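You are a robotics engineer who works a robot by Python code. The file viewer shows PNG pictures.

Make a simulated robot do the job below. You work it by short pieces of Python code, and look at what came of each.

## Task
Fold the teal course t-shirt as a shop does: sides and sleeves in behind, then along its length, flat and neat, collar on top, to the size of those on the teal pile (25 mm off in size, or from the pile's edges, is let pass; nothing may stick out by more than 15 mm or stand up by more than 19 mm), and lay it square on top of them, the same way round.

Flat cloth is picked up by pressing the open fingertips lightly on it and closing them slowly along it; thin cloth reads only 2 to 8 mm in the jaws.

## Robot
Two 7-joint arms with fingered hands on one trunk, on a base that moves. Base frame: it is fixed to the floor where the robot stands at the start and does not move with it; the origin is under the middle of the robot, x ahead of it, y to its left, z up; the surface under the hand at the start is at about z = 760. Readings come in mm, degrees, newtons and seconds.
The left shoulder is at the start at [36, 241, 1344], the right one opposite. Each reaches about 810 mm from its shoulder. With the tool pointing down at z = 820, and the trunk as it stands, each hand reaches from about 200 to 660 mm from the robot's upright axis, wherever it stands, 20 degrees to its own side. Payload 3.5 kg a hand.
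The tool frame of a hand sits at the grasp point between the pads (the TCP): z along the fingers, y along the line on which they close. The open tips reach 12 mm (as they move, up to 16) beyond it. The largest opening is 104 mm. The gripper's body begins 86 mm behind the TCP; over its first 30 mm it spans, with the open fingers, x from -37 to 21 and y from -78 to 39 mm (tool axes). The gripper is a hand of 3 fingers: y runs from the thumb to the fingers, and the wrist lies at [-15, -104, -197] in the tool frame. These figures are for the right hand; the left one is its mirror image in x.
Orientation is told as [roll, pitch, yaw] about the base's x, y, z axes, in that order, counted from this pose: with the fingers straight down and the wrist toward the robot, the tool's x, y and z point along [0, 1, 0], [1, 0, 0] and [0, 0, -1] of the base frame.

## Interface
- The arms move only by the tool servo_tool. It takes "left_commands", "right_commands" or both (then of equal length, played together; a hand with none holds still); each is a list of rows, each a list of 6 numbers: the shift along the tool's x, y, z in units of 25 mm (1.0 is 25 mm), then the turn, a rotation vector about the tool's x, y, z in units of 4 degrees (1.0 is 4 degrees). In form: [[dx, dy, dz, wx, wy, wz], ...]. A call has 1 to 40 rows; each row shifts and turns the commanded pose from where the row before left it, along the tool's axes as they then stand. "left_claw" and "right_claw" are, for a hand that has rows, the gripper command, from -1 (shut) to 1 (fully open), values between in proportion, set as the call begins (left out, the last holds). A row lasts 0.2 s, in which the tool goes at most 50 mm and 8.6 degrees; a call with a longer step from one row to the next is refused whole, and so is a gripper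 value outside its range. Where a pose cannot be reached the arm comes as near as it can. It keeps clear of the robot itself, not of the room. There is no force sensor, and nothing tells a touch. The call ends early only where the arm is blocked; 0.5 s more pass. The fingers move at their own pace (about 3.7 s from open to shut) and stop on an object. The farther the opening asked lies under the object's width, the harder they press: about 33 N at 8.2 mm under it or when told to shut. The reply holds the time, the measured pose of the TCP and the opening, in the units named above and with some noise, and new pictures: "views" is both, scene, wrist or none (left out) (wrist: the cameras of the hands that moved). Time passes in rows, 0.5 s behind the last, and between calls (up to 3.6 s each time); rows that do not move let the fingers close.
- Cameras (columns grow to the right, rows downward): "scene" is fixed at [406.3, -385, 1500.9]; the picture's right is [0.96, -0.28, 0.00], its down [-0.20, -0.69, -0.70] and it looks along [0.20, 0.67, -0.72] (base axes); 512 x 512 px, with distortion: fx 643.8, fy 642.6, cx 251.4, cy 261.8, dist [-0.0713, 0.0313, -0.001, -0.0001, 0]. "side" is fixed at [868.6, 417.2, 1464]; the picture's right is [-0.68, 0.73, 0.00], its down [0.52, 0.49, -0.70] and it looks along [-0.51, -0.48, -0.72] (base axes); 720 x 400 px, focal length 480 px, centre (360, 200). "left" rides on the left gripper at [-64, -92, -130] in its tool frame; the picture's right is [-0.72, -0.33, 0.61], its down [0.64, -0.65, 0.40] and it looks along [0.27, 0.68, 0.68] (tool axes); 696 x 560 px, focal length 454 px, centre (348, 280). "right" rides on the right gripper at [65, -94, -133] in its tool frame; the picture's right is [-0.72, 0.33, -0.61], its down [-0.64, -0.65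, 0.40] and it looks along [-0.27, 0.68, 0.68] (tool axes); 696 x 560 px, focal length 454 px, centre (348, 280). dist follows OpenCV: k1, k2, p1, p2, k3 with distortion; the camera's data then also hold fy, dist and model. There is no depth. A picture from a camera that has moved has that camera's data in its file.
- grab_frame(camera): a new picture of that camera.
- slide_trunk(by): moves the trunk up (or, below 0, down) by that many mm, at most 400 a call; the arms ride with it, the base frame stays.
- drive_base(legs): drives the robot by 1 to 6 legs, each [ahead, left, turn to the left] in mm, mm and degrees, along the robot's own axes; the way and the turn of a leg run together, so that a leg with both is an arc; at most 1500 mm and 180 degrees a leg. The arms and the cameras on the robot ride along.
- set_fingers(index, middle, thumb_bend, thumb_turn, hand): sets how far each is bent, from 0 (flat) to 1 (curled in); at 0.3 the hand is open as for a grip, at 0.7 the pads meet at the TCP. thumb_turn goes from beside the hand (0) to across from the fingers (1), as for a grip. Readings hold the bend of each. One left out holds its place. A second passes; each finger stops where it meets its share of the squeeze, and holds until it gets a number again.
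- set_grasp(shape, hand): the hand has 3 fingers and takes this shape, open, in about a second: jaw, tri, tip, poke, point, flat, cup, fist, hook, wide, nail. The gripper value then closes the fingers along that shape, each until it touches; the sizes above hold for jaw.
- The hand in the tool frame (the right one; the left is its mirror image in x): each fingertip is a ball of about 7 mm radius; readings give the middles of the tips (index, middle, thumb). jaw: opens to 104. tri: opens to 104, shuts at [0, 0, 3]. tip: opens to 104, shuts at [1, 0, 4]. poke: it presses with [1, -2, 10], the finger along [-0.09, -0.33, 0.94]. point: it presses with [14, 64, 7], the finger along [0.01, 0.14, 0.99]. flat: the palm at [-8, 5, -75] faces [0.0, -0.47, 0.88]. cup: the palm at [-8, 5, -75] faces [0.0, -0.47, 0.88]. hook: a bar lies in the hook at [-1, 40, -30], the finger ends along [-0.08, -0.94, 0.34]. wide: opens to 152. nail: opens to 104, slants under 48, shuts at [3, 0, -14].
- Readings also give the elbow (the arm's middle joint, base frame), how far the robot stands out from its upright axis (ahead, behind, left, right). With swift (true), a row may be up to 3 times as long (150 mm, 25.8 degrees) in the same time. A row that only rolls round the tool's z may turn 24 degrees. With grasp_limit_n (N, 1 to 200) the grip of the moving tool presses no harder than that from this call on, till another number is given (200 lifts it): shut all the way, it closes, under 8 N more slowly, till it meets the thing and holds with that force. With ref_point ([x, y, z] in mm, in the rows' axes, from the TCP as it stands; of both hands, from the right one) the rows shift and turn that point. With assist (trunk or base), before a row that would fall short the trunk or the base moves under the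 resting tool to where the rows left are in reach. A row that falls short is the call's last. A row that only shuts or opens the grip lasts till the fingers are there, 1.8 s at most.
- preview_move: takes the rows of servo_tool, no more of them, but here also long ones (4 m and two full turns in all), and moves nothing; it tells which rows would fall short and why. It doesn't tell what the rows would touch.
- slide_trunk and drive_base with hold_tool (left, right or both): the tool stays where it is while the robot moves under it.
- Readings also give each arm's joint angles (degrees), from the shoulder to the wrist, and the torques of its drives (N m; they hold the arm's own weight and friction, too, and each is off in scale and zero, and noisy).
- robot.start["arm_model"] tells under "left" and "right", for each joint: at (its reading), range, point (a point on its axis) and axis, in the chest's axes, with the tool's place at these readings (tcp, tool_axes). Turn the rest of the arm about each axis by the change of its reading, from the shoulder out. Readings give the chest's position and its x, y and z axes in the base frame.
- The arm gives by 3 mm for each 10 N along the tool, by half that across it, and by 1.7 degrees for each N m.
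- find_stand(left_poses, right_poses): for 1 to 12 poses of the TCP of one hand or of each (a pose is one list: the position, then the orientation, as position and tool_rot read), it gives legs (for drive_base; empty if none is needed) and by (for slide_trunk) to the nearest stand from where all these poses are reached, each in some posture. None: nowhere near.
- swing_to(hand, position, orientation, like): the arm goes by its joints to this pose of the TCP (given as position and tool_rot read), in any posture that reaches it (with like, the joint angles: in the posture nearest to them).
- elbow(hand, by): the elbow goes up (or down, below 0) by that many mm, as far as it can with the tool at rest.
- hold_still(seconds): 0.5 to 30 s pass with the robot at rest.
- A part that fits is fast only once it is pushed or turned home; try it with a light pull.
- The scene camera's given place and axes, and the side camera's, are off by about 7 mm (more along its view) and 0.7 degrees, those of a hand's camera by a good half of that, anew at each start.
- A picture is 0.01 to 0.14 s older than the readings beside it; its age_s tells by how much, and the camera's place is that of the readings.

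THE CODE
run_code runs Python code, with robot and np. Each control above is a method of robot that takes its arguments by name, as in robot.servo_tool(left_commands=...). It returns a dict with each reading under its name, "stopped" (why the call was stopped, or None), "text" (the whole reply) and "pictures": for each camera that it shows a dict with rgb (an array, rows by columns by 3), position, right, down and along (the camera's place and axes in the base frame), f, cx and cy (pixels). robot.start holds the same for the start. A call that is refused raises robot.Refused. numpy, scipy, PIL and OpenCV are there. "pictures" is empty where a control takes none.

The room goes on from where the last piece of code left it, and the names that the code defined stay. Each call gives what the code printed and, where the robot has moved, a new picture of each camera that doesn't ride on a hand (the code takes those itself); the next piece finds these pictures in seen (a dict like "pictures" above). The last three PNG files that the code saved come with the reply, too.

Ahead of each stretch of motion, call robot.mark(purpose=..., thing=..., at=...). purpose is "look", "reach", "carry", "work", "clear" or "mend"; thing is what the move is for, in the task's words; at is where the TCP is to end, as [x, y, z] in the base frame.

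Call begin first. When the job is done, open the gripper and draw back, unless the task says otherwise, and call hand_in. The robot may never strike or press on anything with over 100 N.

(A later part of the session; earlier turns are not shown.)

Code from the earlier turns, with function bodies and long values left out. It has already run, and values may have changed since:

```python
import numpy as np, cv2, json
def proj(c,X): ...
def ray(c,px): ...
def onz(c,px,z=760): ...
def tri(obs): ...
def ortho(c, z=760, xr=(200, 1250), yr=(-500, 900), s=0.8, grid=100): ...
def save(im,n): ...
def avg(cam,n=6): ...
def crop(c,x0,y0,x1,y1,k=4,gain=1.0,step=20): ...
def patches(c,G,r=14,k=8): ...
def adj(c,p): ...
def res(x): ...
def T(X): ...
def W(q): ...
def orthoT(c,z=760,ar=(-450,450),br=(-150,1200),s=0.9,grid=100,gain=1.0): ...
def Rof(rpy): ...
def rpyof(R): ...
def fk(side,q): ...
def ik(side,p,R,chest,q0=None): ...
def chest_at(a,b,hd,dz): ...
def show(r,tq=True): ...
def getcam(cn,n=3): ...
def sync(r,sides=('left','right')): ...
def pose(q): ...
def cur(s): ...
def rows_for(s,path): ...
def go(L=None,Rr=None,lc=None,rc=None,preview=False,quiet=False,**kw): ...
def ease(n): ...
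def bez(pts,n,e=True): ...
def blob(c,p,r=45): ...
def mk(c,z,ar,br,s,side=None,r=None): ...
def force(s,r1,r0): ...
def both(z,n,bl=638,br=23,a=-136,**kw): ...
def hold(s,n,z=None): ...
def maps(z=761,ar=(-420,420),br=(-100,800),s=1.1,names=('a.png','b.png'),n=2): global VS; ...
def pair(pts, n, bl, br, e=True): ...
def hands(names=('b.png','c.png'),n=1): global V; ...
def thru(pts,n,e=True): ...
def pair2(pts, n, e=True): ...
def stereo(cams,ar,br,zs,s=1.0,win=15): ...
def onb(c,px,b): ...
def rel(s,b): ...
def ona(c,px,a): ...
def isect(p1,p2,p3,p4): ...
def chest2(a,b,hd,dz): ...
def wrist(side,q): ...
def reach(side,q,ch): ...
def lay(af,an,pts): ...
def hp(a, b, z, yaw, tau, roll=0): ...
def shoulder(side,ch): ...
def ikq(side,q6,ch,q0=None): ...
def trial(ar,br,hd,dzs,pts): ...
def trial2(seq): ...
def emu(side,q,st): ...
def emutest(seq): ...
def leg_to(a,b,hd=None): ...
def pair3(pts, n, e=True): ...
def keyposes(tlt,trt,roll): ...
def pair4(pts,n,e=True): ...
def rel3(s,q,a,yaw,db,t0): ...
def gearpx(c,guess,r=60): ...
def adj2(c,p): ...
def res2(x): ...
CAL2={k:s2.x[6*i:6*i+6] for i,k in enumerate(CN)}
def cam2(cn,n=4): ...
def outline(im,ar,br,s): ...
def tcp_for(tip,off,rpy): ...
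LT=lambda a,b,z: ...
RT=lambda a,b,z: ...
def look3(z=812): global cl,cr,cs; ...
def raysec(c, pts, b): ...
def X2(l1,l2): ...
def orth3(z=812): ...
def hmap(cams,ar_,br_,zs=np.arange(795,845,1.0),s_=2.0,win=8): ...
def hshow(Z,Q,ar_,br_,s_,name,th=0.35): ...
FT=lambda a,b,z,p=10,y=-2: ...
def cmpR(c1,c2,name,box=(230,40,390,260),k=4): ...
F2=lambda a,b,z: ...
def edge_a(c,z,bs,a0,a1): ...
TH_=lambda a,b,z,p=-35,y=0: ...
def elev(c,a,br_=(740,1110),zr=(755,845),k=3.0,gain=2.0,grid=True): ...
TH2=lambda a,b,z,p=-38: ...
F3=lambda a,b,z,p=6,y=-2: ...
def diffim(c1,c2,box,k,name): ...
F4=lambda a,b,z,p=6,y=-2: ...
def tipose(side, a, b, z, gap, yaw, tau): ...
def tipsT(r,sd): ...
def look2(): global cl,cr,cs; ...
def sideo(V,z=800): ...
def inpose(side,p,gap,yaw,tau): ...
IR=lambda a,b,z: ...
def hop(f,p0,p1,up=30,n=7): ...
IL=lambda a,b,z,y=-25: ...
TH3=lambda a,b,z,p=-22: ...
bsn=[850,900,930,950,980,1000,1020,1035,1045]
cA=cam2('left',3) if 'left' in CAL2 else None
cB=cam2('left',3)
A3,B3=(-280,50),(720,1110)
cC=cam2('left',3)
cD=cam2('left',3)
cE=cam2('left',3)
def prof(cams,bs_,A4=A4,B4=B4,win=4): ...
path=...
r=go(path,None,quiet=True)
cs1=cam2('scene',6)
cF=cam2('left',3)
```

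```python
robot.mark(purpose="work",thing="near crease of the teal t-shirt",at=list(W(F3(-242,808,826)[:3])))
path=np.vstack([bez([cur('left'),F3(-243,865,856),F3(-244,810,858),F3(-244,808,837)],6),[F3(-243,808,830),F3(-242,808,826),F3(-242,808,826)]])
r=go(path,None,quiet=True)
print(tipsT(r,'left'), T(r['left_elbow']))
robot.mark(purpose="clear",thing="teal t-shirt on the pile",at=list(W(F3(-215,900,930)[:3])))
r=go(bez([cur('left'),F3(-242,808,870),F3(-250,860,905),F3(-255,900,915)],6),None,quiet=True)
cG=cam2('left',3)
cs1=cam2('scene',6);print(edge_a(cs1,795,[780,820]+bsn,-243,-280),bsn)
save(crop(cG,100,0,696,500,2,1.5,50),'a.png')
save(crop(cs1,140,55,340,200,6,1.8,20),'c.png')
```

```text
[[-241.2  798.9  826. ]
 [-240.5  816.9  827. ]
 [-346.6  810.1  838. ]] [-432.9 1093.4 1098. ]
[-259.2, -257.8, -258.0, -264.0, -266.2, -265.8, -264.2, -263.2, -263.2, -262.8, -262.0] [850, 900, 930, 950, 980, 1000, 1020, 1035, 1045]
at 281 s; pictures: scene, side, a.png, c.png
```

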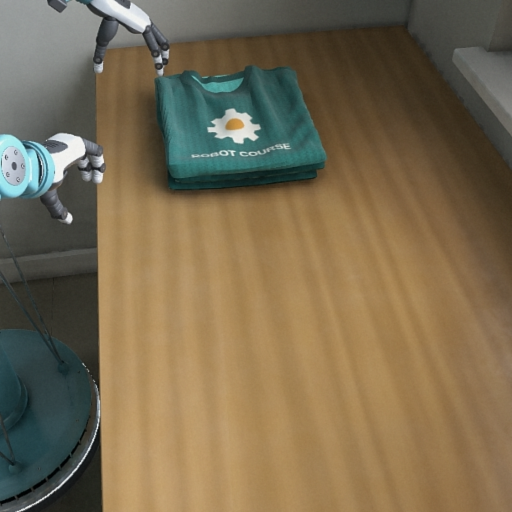

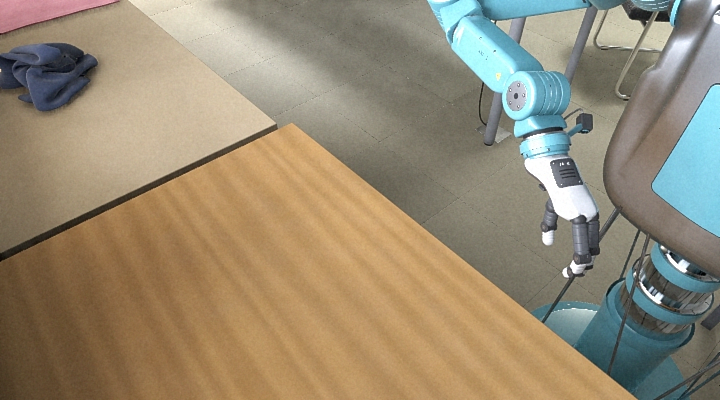

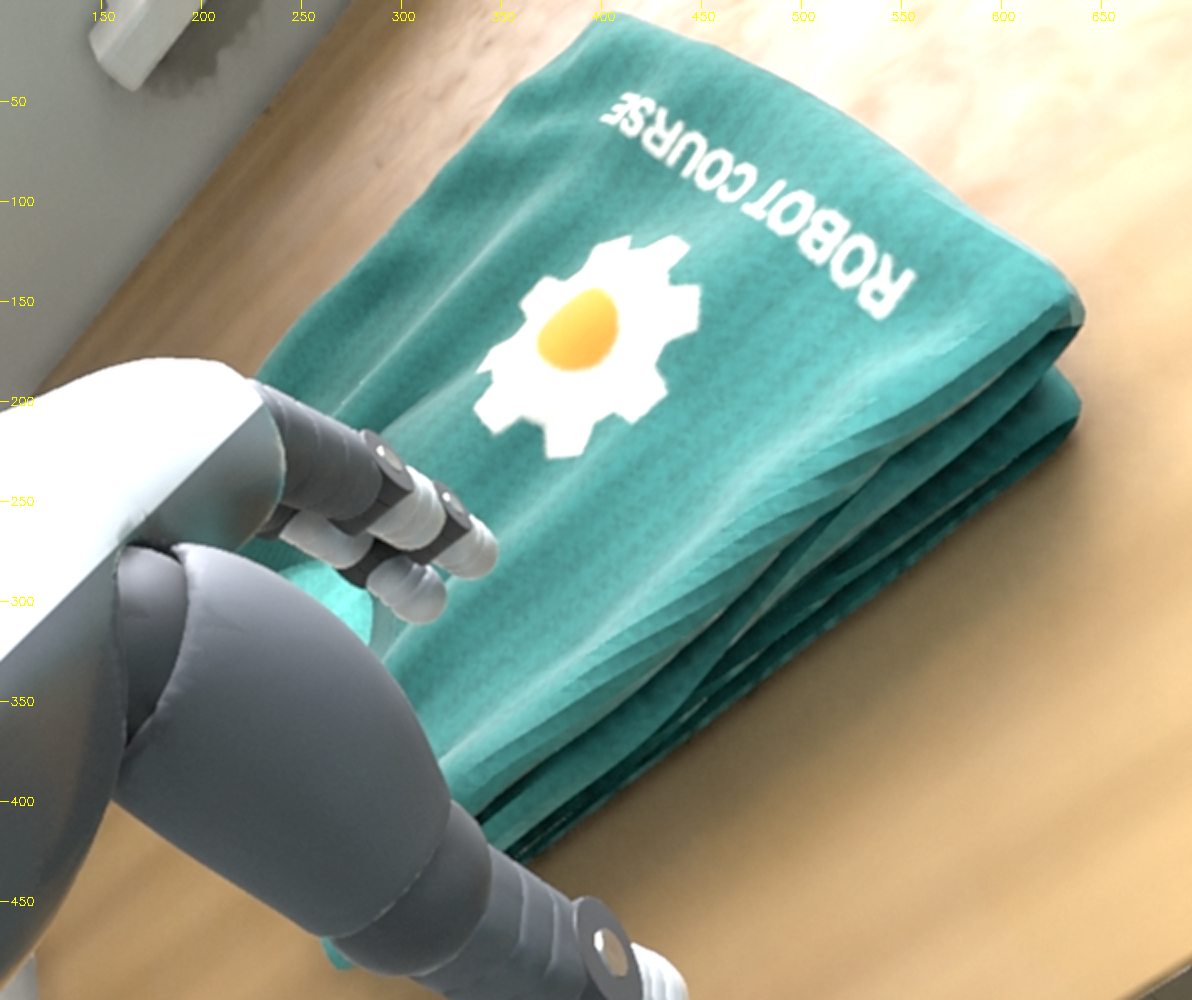

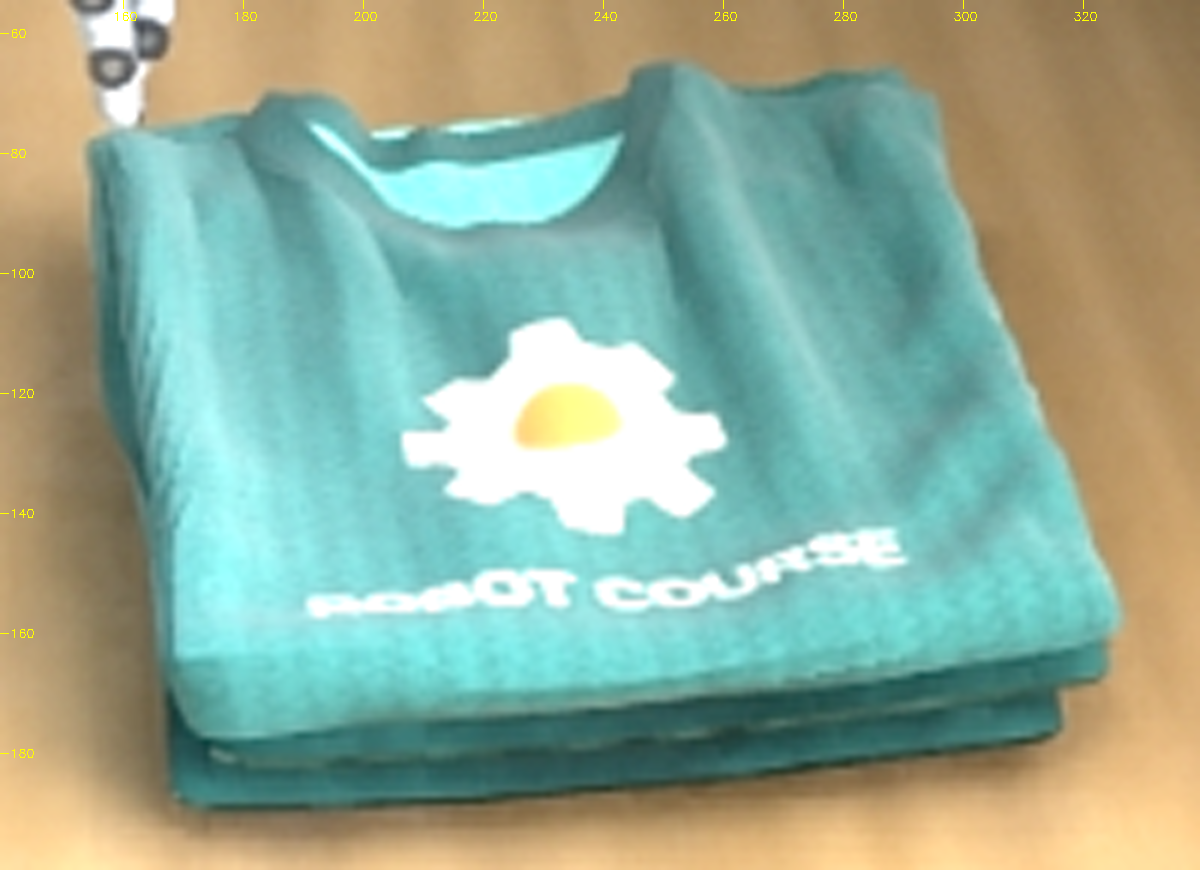

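```python
robot.mark(purpose="clear",thing="teal t-shirt on the pile",at=list(W(F3(-305,915,925)[:3])))
r=go(thru([cur('left'),F3(-280,908,920),F3(-305,915,925)],3),None,quiet=True)
cH=cam2('left',4)
print(tipsT(r,'left'), T(r['left_elbow']))
Z,Q=hmap([cG,cH],A3,(700,1090),np.arange(790,850,1.0),win=7)
hshow(Z,Q,A3,(700,1090),2.0,'a.png',0.35)
prof([cG,cH],range(750,1040,20))
save(crop(cH,100,0,696,500,2,1.5,50),'b.png')
```

```text
[[-295.1  904.8  922.7]
 [-294.4  922.8  923.8]
 [-400.5  915.9  935.2]] [-526.4 1191.5 1170. ]
 750 31 27 22 19 23 31 28 26 26 28 23 18 29 21 23 27 24 21 25 22 20 26 23 21 22
 770  1  7  2 15 25 22 28 27 23 18 21 17 22 18 13 17 15 18 16 15 22 20 19 17 26
 790  2  6  2 17 29 26 31 32 28 23 23 20 18 15 21 18 14 17 14 16 17 21 18 14 27
 810  .  7  3 -1 29 25 29 32 28 23 19 23 20 17 17 14 19 16 12 14 21 20 17 13 20
 830 28 11  7 20 29 26 30 30 29 24 20 21 18 14 17 14 12 12 20 16 12 10 23 18 13
 850 20 15  9 17 27 31 29 29 25 21 16 21 17 13 21 19 15 11 16 20 16 15 20 17 14
 870 12  8  3 14 29 26 23 29 25 20 15 18 21 17 15 15 19 14 19 21 18 19 15 12 15
 890 10  4  0 12 28 25 27 25 22 19 18 15 16 13 18 16 16 16 25 22 18 20 23 19 15
 910  7  0 18 13 26 27 25 26 22 18 15 19 17 13 19 18 14 13 17 23 20 18 16 21 17
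 930  5  0 20 15 29 25 22 28 23 19 16 13 14 17 15 11  8  9 28 25 21 19 16 12  .
 950  7  2 21 17 13 29 25 29 25 20 20 17 18 15 13  8  3  .  .  .  .  .  .  .  .
 970  6  1 -2 15 10  6 24 30 25 21 17 14 17 13  8  .  .  .  .  .  .  .  .  .  .
 990  .  .  .  .  .  .  .  .  .  .  .  .  .  .  .  .  .  .  .  .  .  .  .  .  .
1010  .  .  .  .  .  .  .  .  .  .  .  .  .  .  .  .  .  .  .  .  .  .  .  .  .
1030  .  .  .  .  .  .  .  .  .  .  .  .  .  .  .  .  .  .  .  .  .  .  .  .  .
     70 66 62 58 54 50 46 42 38 34 30 26 22 18 14 10  6  2 98 94 90 86 82 78 74
at 282 s; pictures: scene, side, a.png, b.png
```

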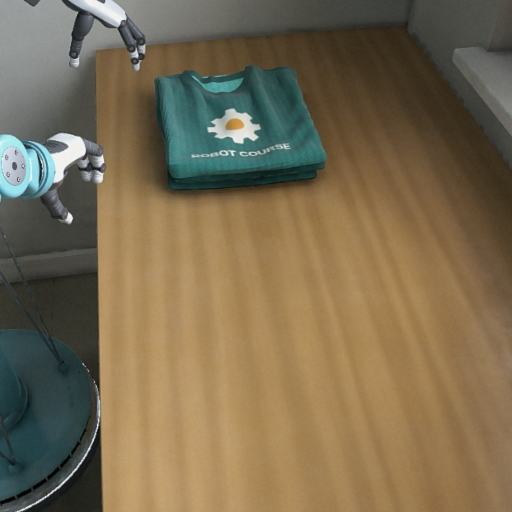

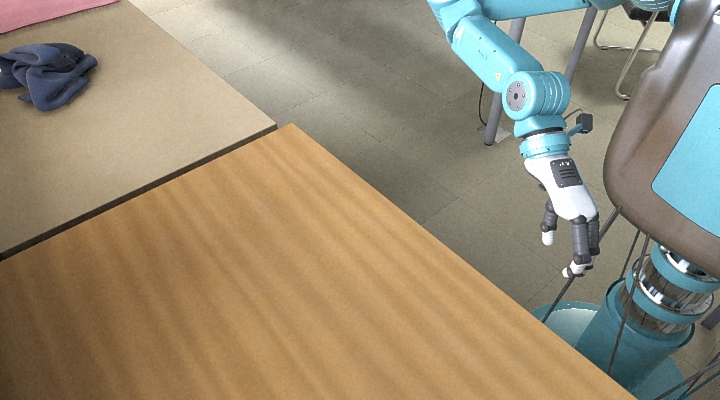

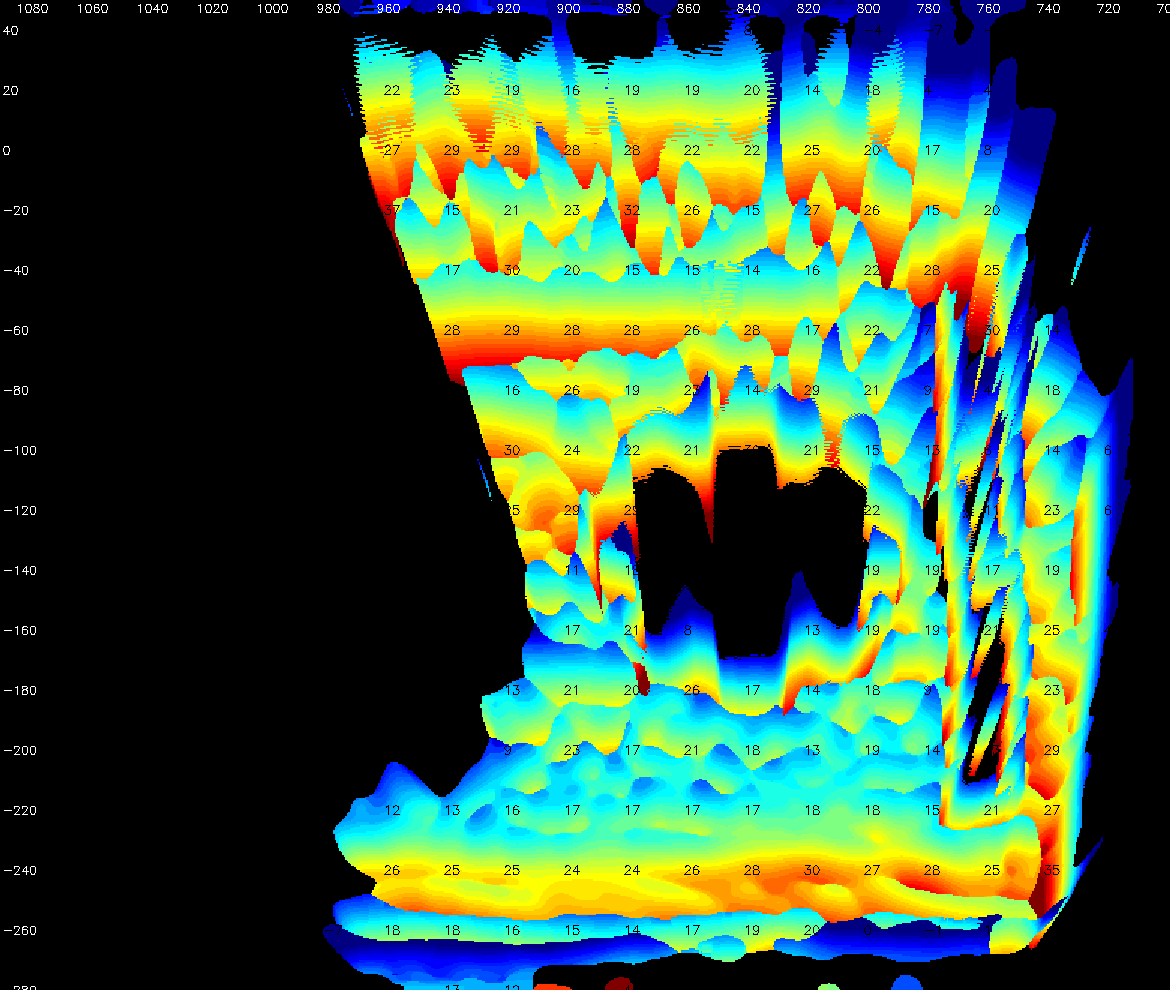

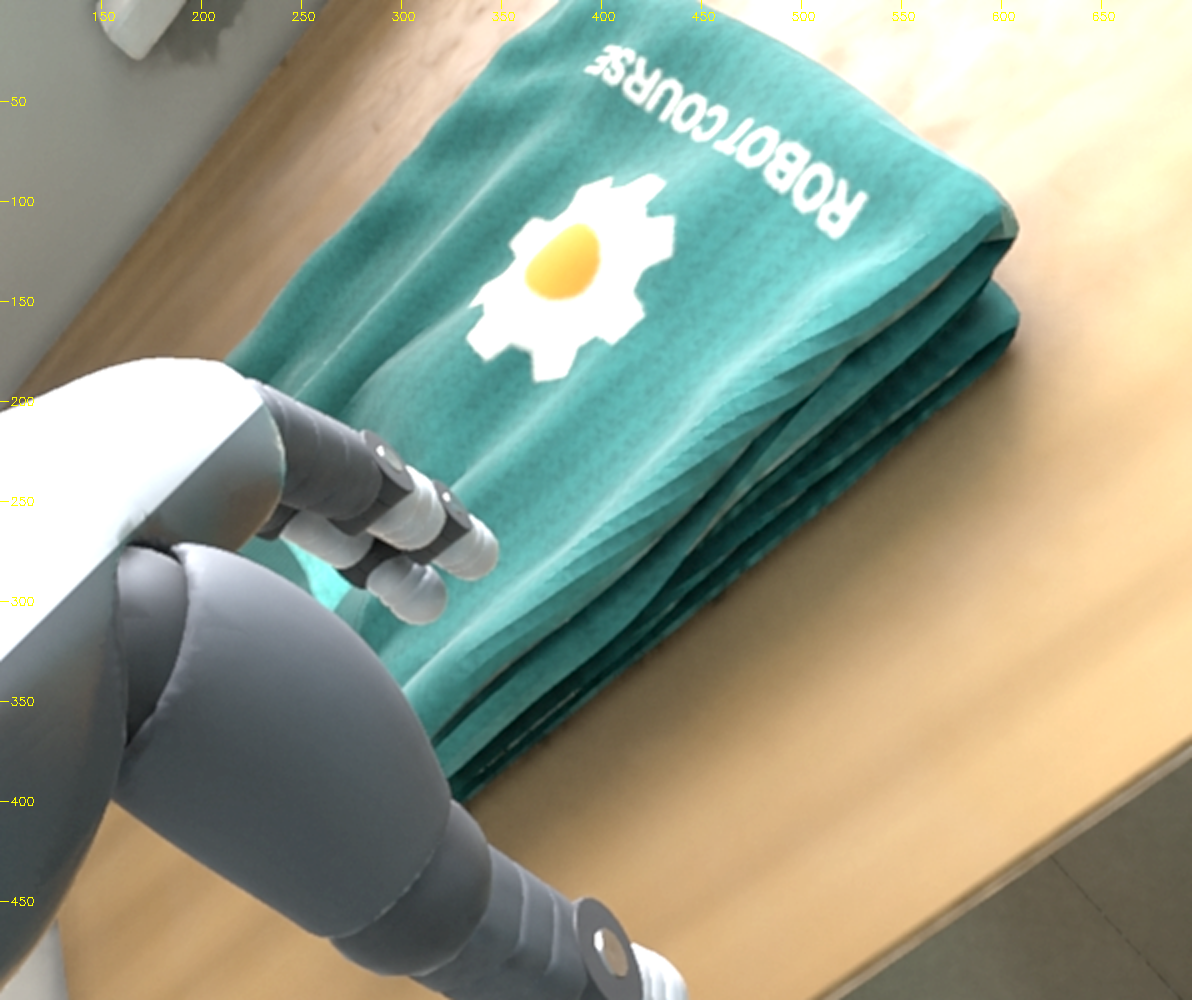

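```python
save(crop(cG,540,90,680,230,6,1.3,10),'a.png')
save(crop(cH,510,50,650,190,6,1.3,10),'b.png')
save(crop(cs1,150,140,220,200,12,1.8,10),'c.png')
```

```text
at 282 s; pictures: a.png, b.png, c.png
```

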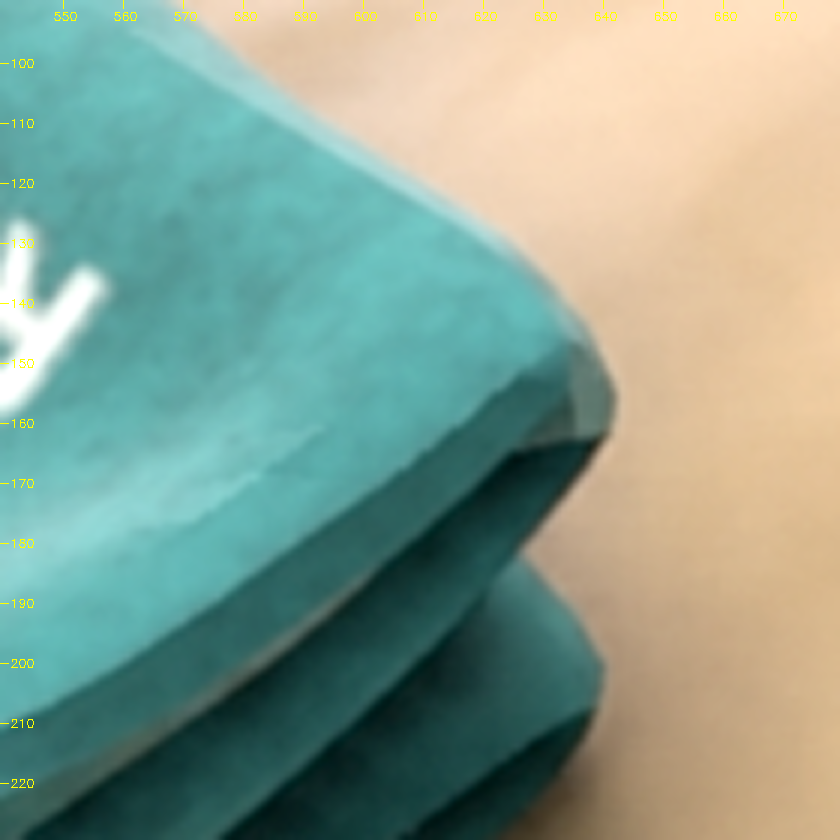

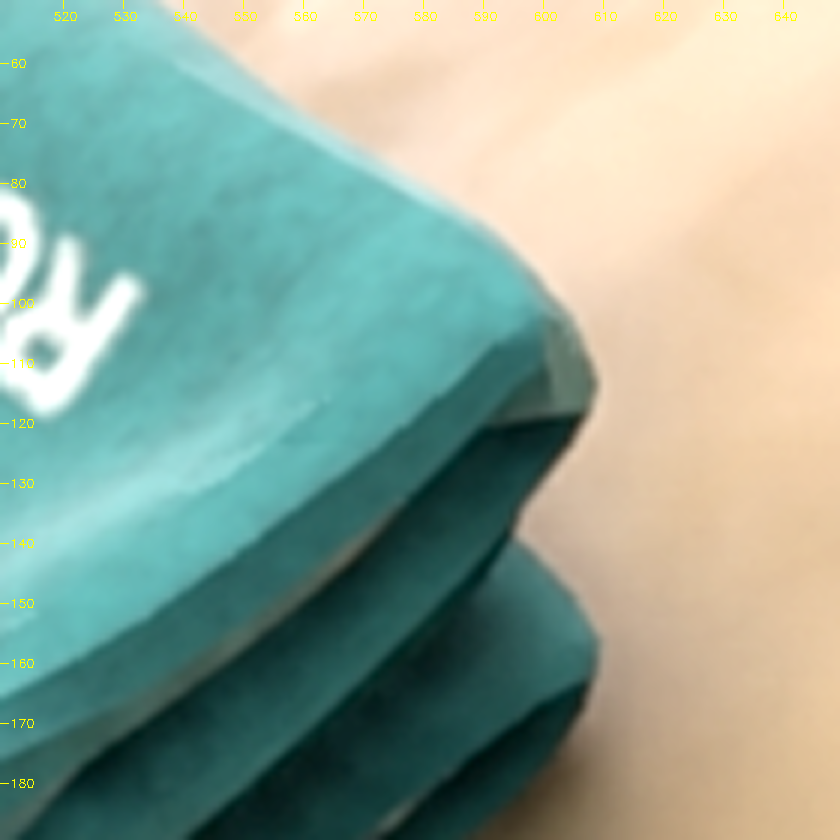

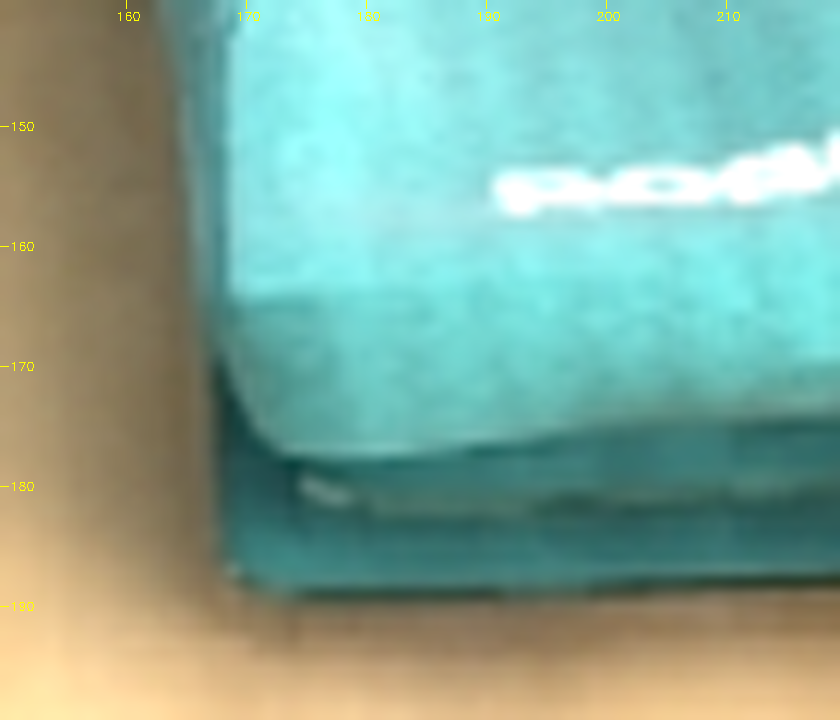

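```python
for obs in ([(cG,(633.6,146.3)),(cH,(599.6,101.8))],[(cG,(633.6,146.3)),(cH,(599.6,101.8)),(cs1,(168.8,164.2))],
            [(cG,(555,135)),(cH,(531.5,96.3))],[(cG,(555,135)),(cH,(531.5,96.3)),(cs1,(192.5,157.3))],
            [(cG,(592,161)),(cH,(563,116))]):
    X,e=tri([(c,np.array(p,float)) for c,p in obs]);print(T(X).round(1),e)
# right camera view, standing still
cR=cam2('right',4)
save(crop(cR,0,0,696,560,1,1.3,50),'a.png')
print(edge_a(cs1,815,[760,800,850,900,960,1000,1020],0,50))
save(outline(orthoT(cs1,815,(-320,100),(680,1160),2.4,50,1.6),(-320,100),(680,1160),2.4),'b.png')
```

```text
[-256.1  738.2  823.9] [array([ 0.4, -0.2]), array([-0.3,  0.3])]
[-256.6  738.8  825.2] [array([-0.1, -0.4]), array([-0.9, -0. ]), array([-0.3,  0.2])]
[-212.5  754.5  819.9] [array([ 0.3, -0.2]), array([-0.2,  0.2])]
[-214.   755.3  822.2] [array([ 0. , -0.2]), array([-0.6, -0.1]), array([-0.2,  0.2])]
[-248.6  757.5  828.3] [array([ 0.5, -0.3]), array([-0.4,  0.3])]
[19.5, 22.5, 21.2, 21.8, 23.5, 27.0, 30.5]
at 282 s; pictures: a.png, b.png
```

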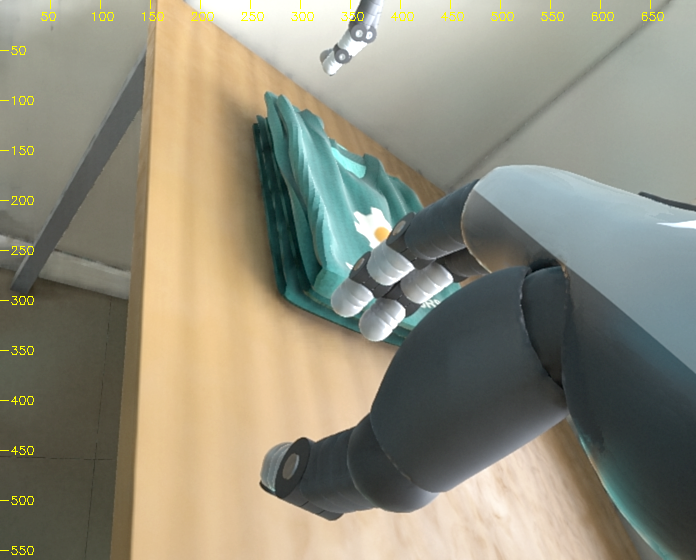

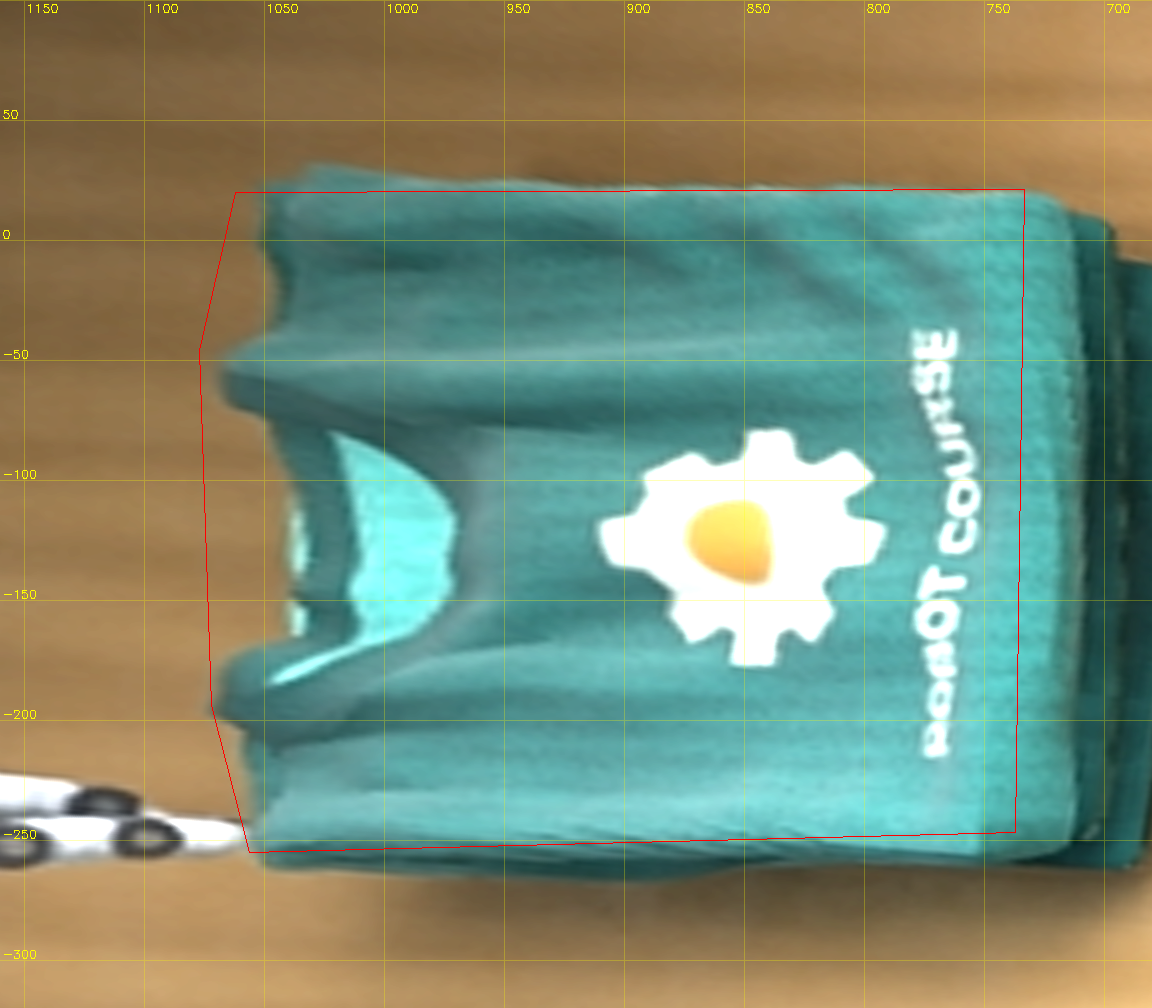

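```python
print(T(cR['position']))
save(crop(cR,230,70,450,350,4,1.3,20),'a.png')
# profile across the shirt as seen from the right camera, on plane b=900
def elevb(c,b,ar_=(-290,50),zr=(755,850),k=3.5,gain=1.4):
    as_=ar_[0]+np.arange(int((ar_[1]-ar_[0])*k))/k;zs_=zr[1]-np.arange(int((zr[1]-zr[0])*k))/k
    X=W(np.stack([np.repeat(as_[None],len(zs_),0),np.full((len(zs_),len(as_)),b),np.repeat(zs_[:,None],len(as_),1)],-1))
    U=proj(c,X.reshape(-1,3)).reshape(len(zs_),len(as_),2).astype(np.float32)
    im=cv2.remap(np.ascontiguousarray(c['rgb']),U[...,0],U[...,1],cv2.INTER_CUBIC)
    im=np.clip(255*(im/255*gain)**0.8,0,255).astype(np.uint8)
    for z in range(760,zr[1],10):
        r_=int((zr[1]-z)*k);cv2.line(im,(0,r_),(12,r_),(255,255,0),1);cv2.putText(im,str(z),(14,r_+4),0,0.35,(255,0,0),1)
    for a in range(-280,ar_[1],20):
        q_=int((a-ar_[0])*k);cv2.line(im,(q_,0),(q_,8),(255,0,0),1);cv2.putText(im,str(a),(q_-12,20),0,0.35,(255,0,0),1)
    return im
save(np.vstack([elevb(cR,1062),elevb(cs1,1062,gain=2.0),elevb(cs1,1040,gain=2.0)]),'b.png')
```

```text
[-504.9  484.4 1027.6]
at 282 s; pictures: a.png, b.png
```

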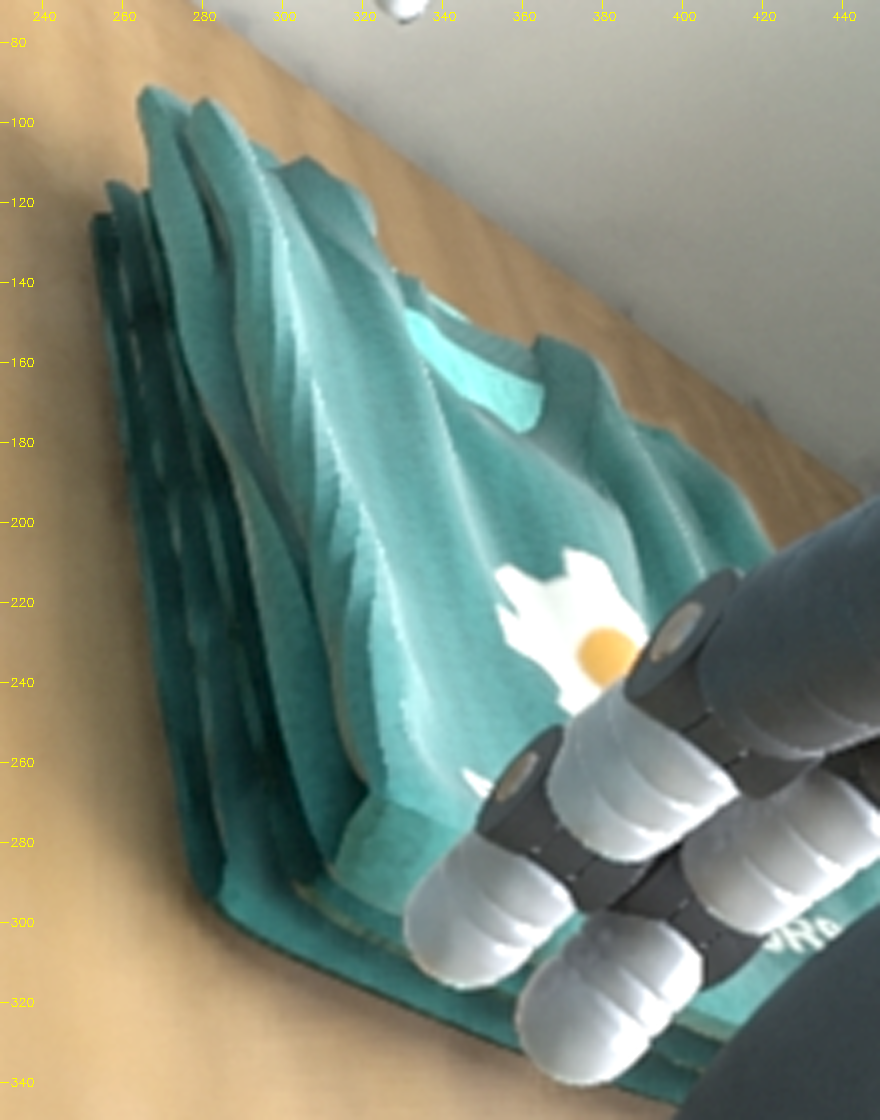

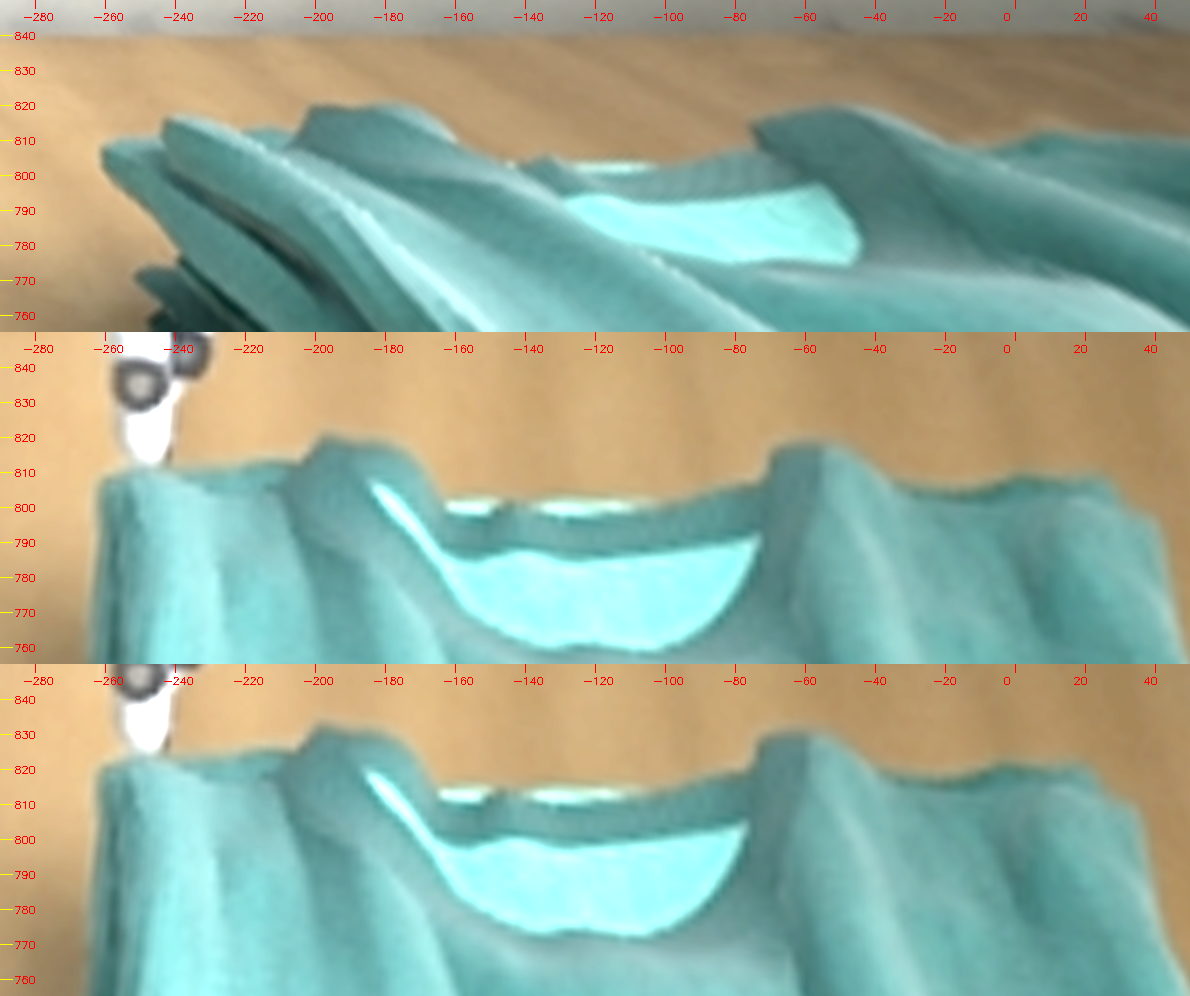

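```python
names=[k for k,v in globals().items() if isinstance(v,dict) and 'rgb' in v]
for k in names:
    v=globals()[k]
    print(k,v['rgb'].shape[:2],T(np.array(v['position'])).round(0),end=' | ')
c0_=adj2(robot.start['pictures']['scene'],CAL2['scene'])
save(np.vstack([crop(c0_,140,55,340,200,5,1.8,20),crop(cs1,140,55,340,200,5,1.8,20)]),'a.png')
```

```text
v (400, 720) [ 101.  695. 1464.] | S (512, 512) [-269. -153. 1499.] | L (560, 696) [-437.  371. 1204.] | L0 (560, 696) [-437.  371. 1204.] | L6 (560, 696) [-337.  569. 1181.] | Sd (400, 720) [ 101.  695. 1461.] | S0 (512, 512) [-271. -156. 1500.] | cs (512, 512) [-271. -156. 1500.] | cd (400, 720) [  99.  692. 1461.] | cl (560, 696) [-128.  730.  979.] | cr (560, 696) [-281.  599.  908.] | c0s (512, 512) [-271. -156. 1500.] | c0d (400, 720) [  99.  692. 1461.] | c1 (512, 512) [-271. -156. 1500.] | cA (560, 696) [-370.  947. 1022.] | cB (560, 696) [-333.  970. 1030.] | cs1 (512, 512) [-271. -156. 1500.] | cC (560, 696) [-384.  924.  985.] | cD (560, 696) [-386.  900. 1014.] | cE (560, 696) [-386.  864. 1000.] | cF (560, 696) [-381.  800.  984.] | cG (560, 696) [-393.  835. 1073.] | cH (560, 696) [-433.  848. 1081.] | cR (560, 696) [-505.  484. 1028.] |
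at 282 s; pictures: a.png
```

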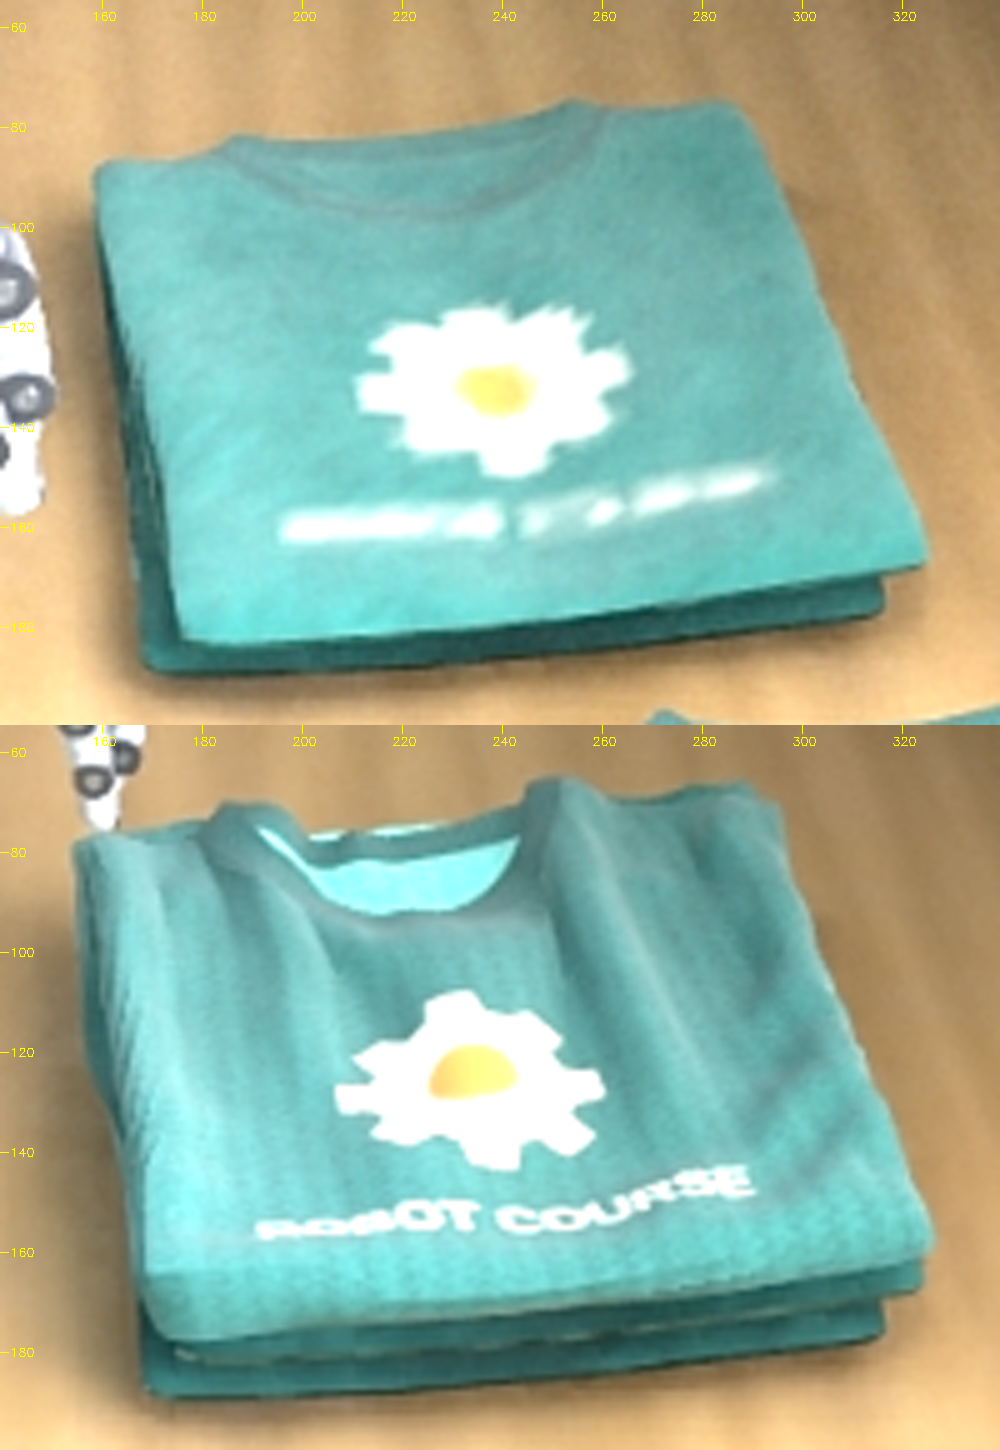

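```python
save(crop(cB,320,290,480,470,5,1.5,10),'a.png')
save(crop(cA,260,270,420,450,5,1.5,10),'b.png')
save(np.hstack([crop(cB,230,70,350,220,5,1.5,10),crop(cA,200,90,320,240,5,1.5,10)]),'c.png')
```

```text
at 282 s; pictures: a.png, b.png, c.png
```

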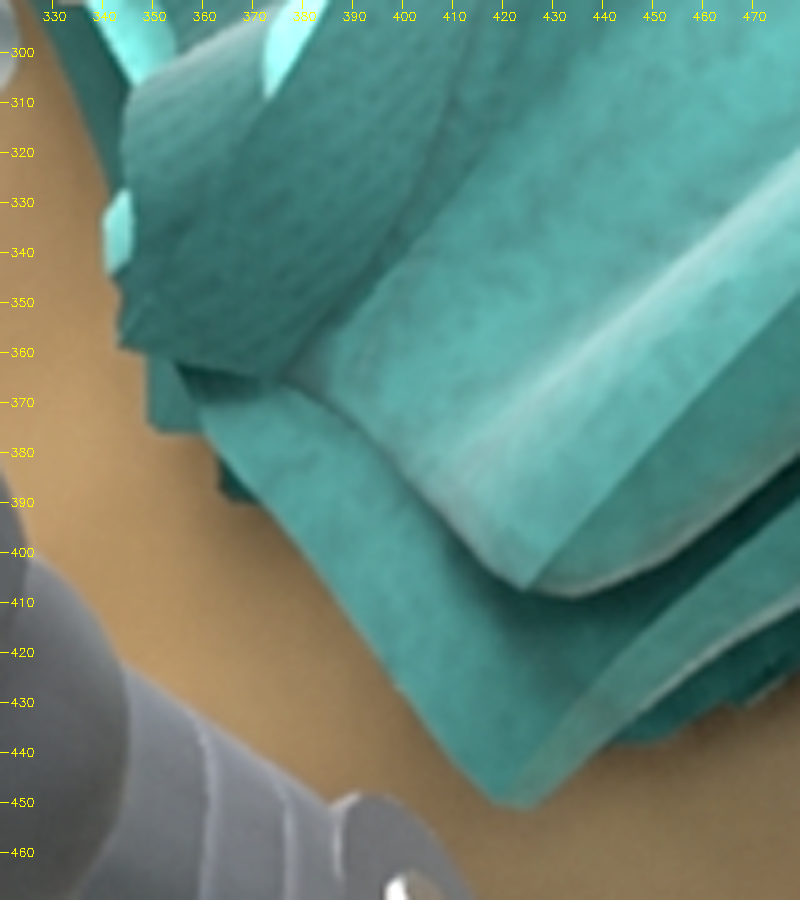

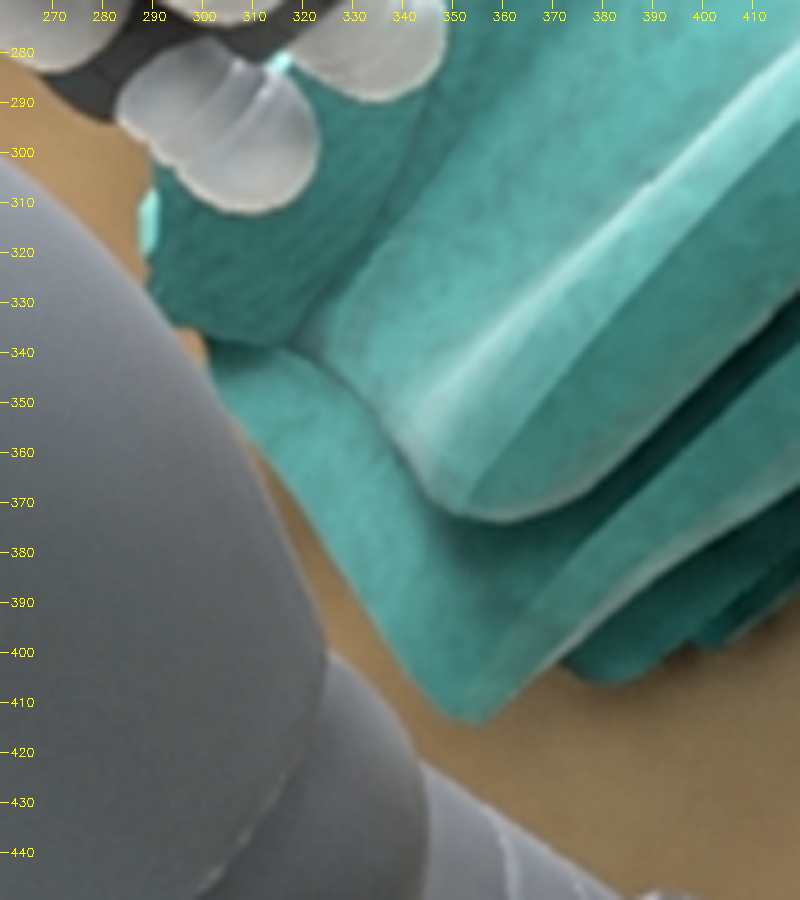

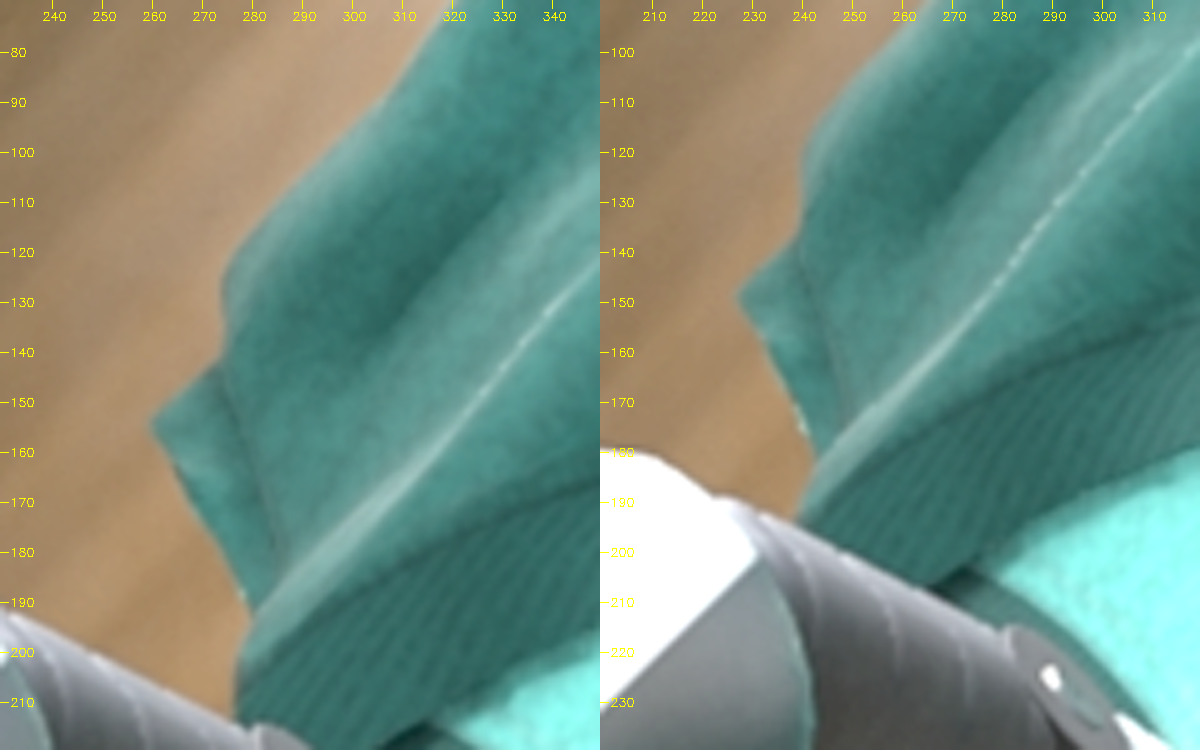

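```python
def tr(*o):
    X,e=tri([(c,np.array(p,float)) for c,p in o]);return T(X).round(1),[list(x) for x in e]
print('near shoulder',tr((cB,(424.8,407)),(cA,(351.5,372))))
print('near hem',tr((cB,(422,451)),(cA,(353,414))),tr((cB,(422,451)),(cA,(353,414)),(cR,(266,92))))
print('collar base',tr((cB,(373,365)),(cA,(315,339))))
print('collar tip',tr((cB,(343,358.5)),(cA,(290,331))))
print('far hem',tr((cB,(259.4,154.4)),(cA,(227,148.6))))
print('far shoulder',tr((cB,(274,126)),(cA,(240.5,122))))
save(crop(cs1,230,55,310,100,12,2.0,10),'a.png')
save(crop(cs1,145,55,225,100,12,2.0,10),'b.png')
```

```text
near shoulder (array([-252.9, 1038.8,  823.8]), [[np.float64(0.1), np.float64(-0.3)], [np.float64(-0.1), np.float64(0.2)]])
near hem (array([-262.4, 1059.2,  804.1]), [[np.float64(0.1), np.float64(-0.2)], [np.float64(-0.1), np.float64(0.2)]]) (array([-263.5, 1057.3,  808.2]), [[np.float64(0.4), np.float64(-0.9)], [np.float64(-1.0), np.float64(-1.0)], [np.float64(-0.7), np.float64(-0.3)]])
collar base (array([-208.6, 1057.4,  808.7]), [[np.float64(0.0), np.float64(-0.1)], [np.float64(-0.0), np.float64(-0.0)]])
collar tip (array([-195.2, 1068.7,  814.9]), [[np.float64(0.7), np.float64(-1.5)], [np.float64(-0.7), np.float64(1.3)]])
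far hem (array([  24.5, 1050.8,  811.3]), [[np.float64(0.0), np.float64(-0.0)], [np.float64(0.0), np.float64(-0.1)]])
far shoulder (array([  33. , 1024.5,  813.9]), [[np.float64(-0.0), np.float64(0.1)], [np.float64(0.0), np.float64(-0.2)]])
at 282 s; pictures: a.png, b.png
```

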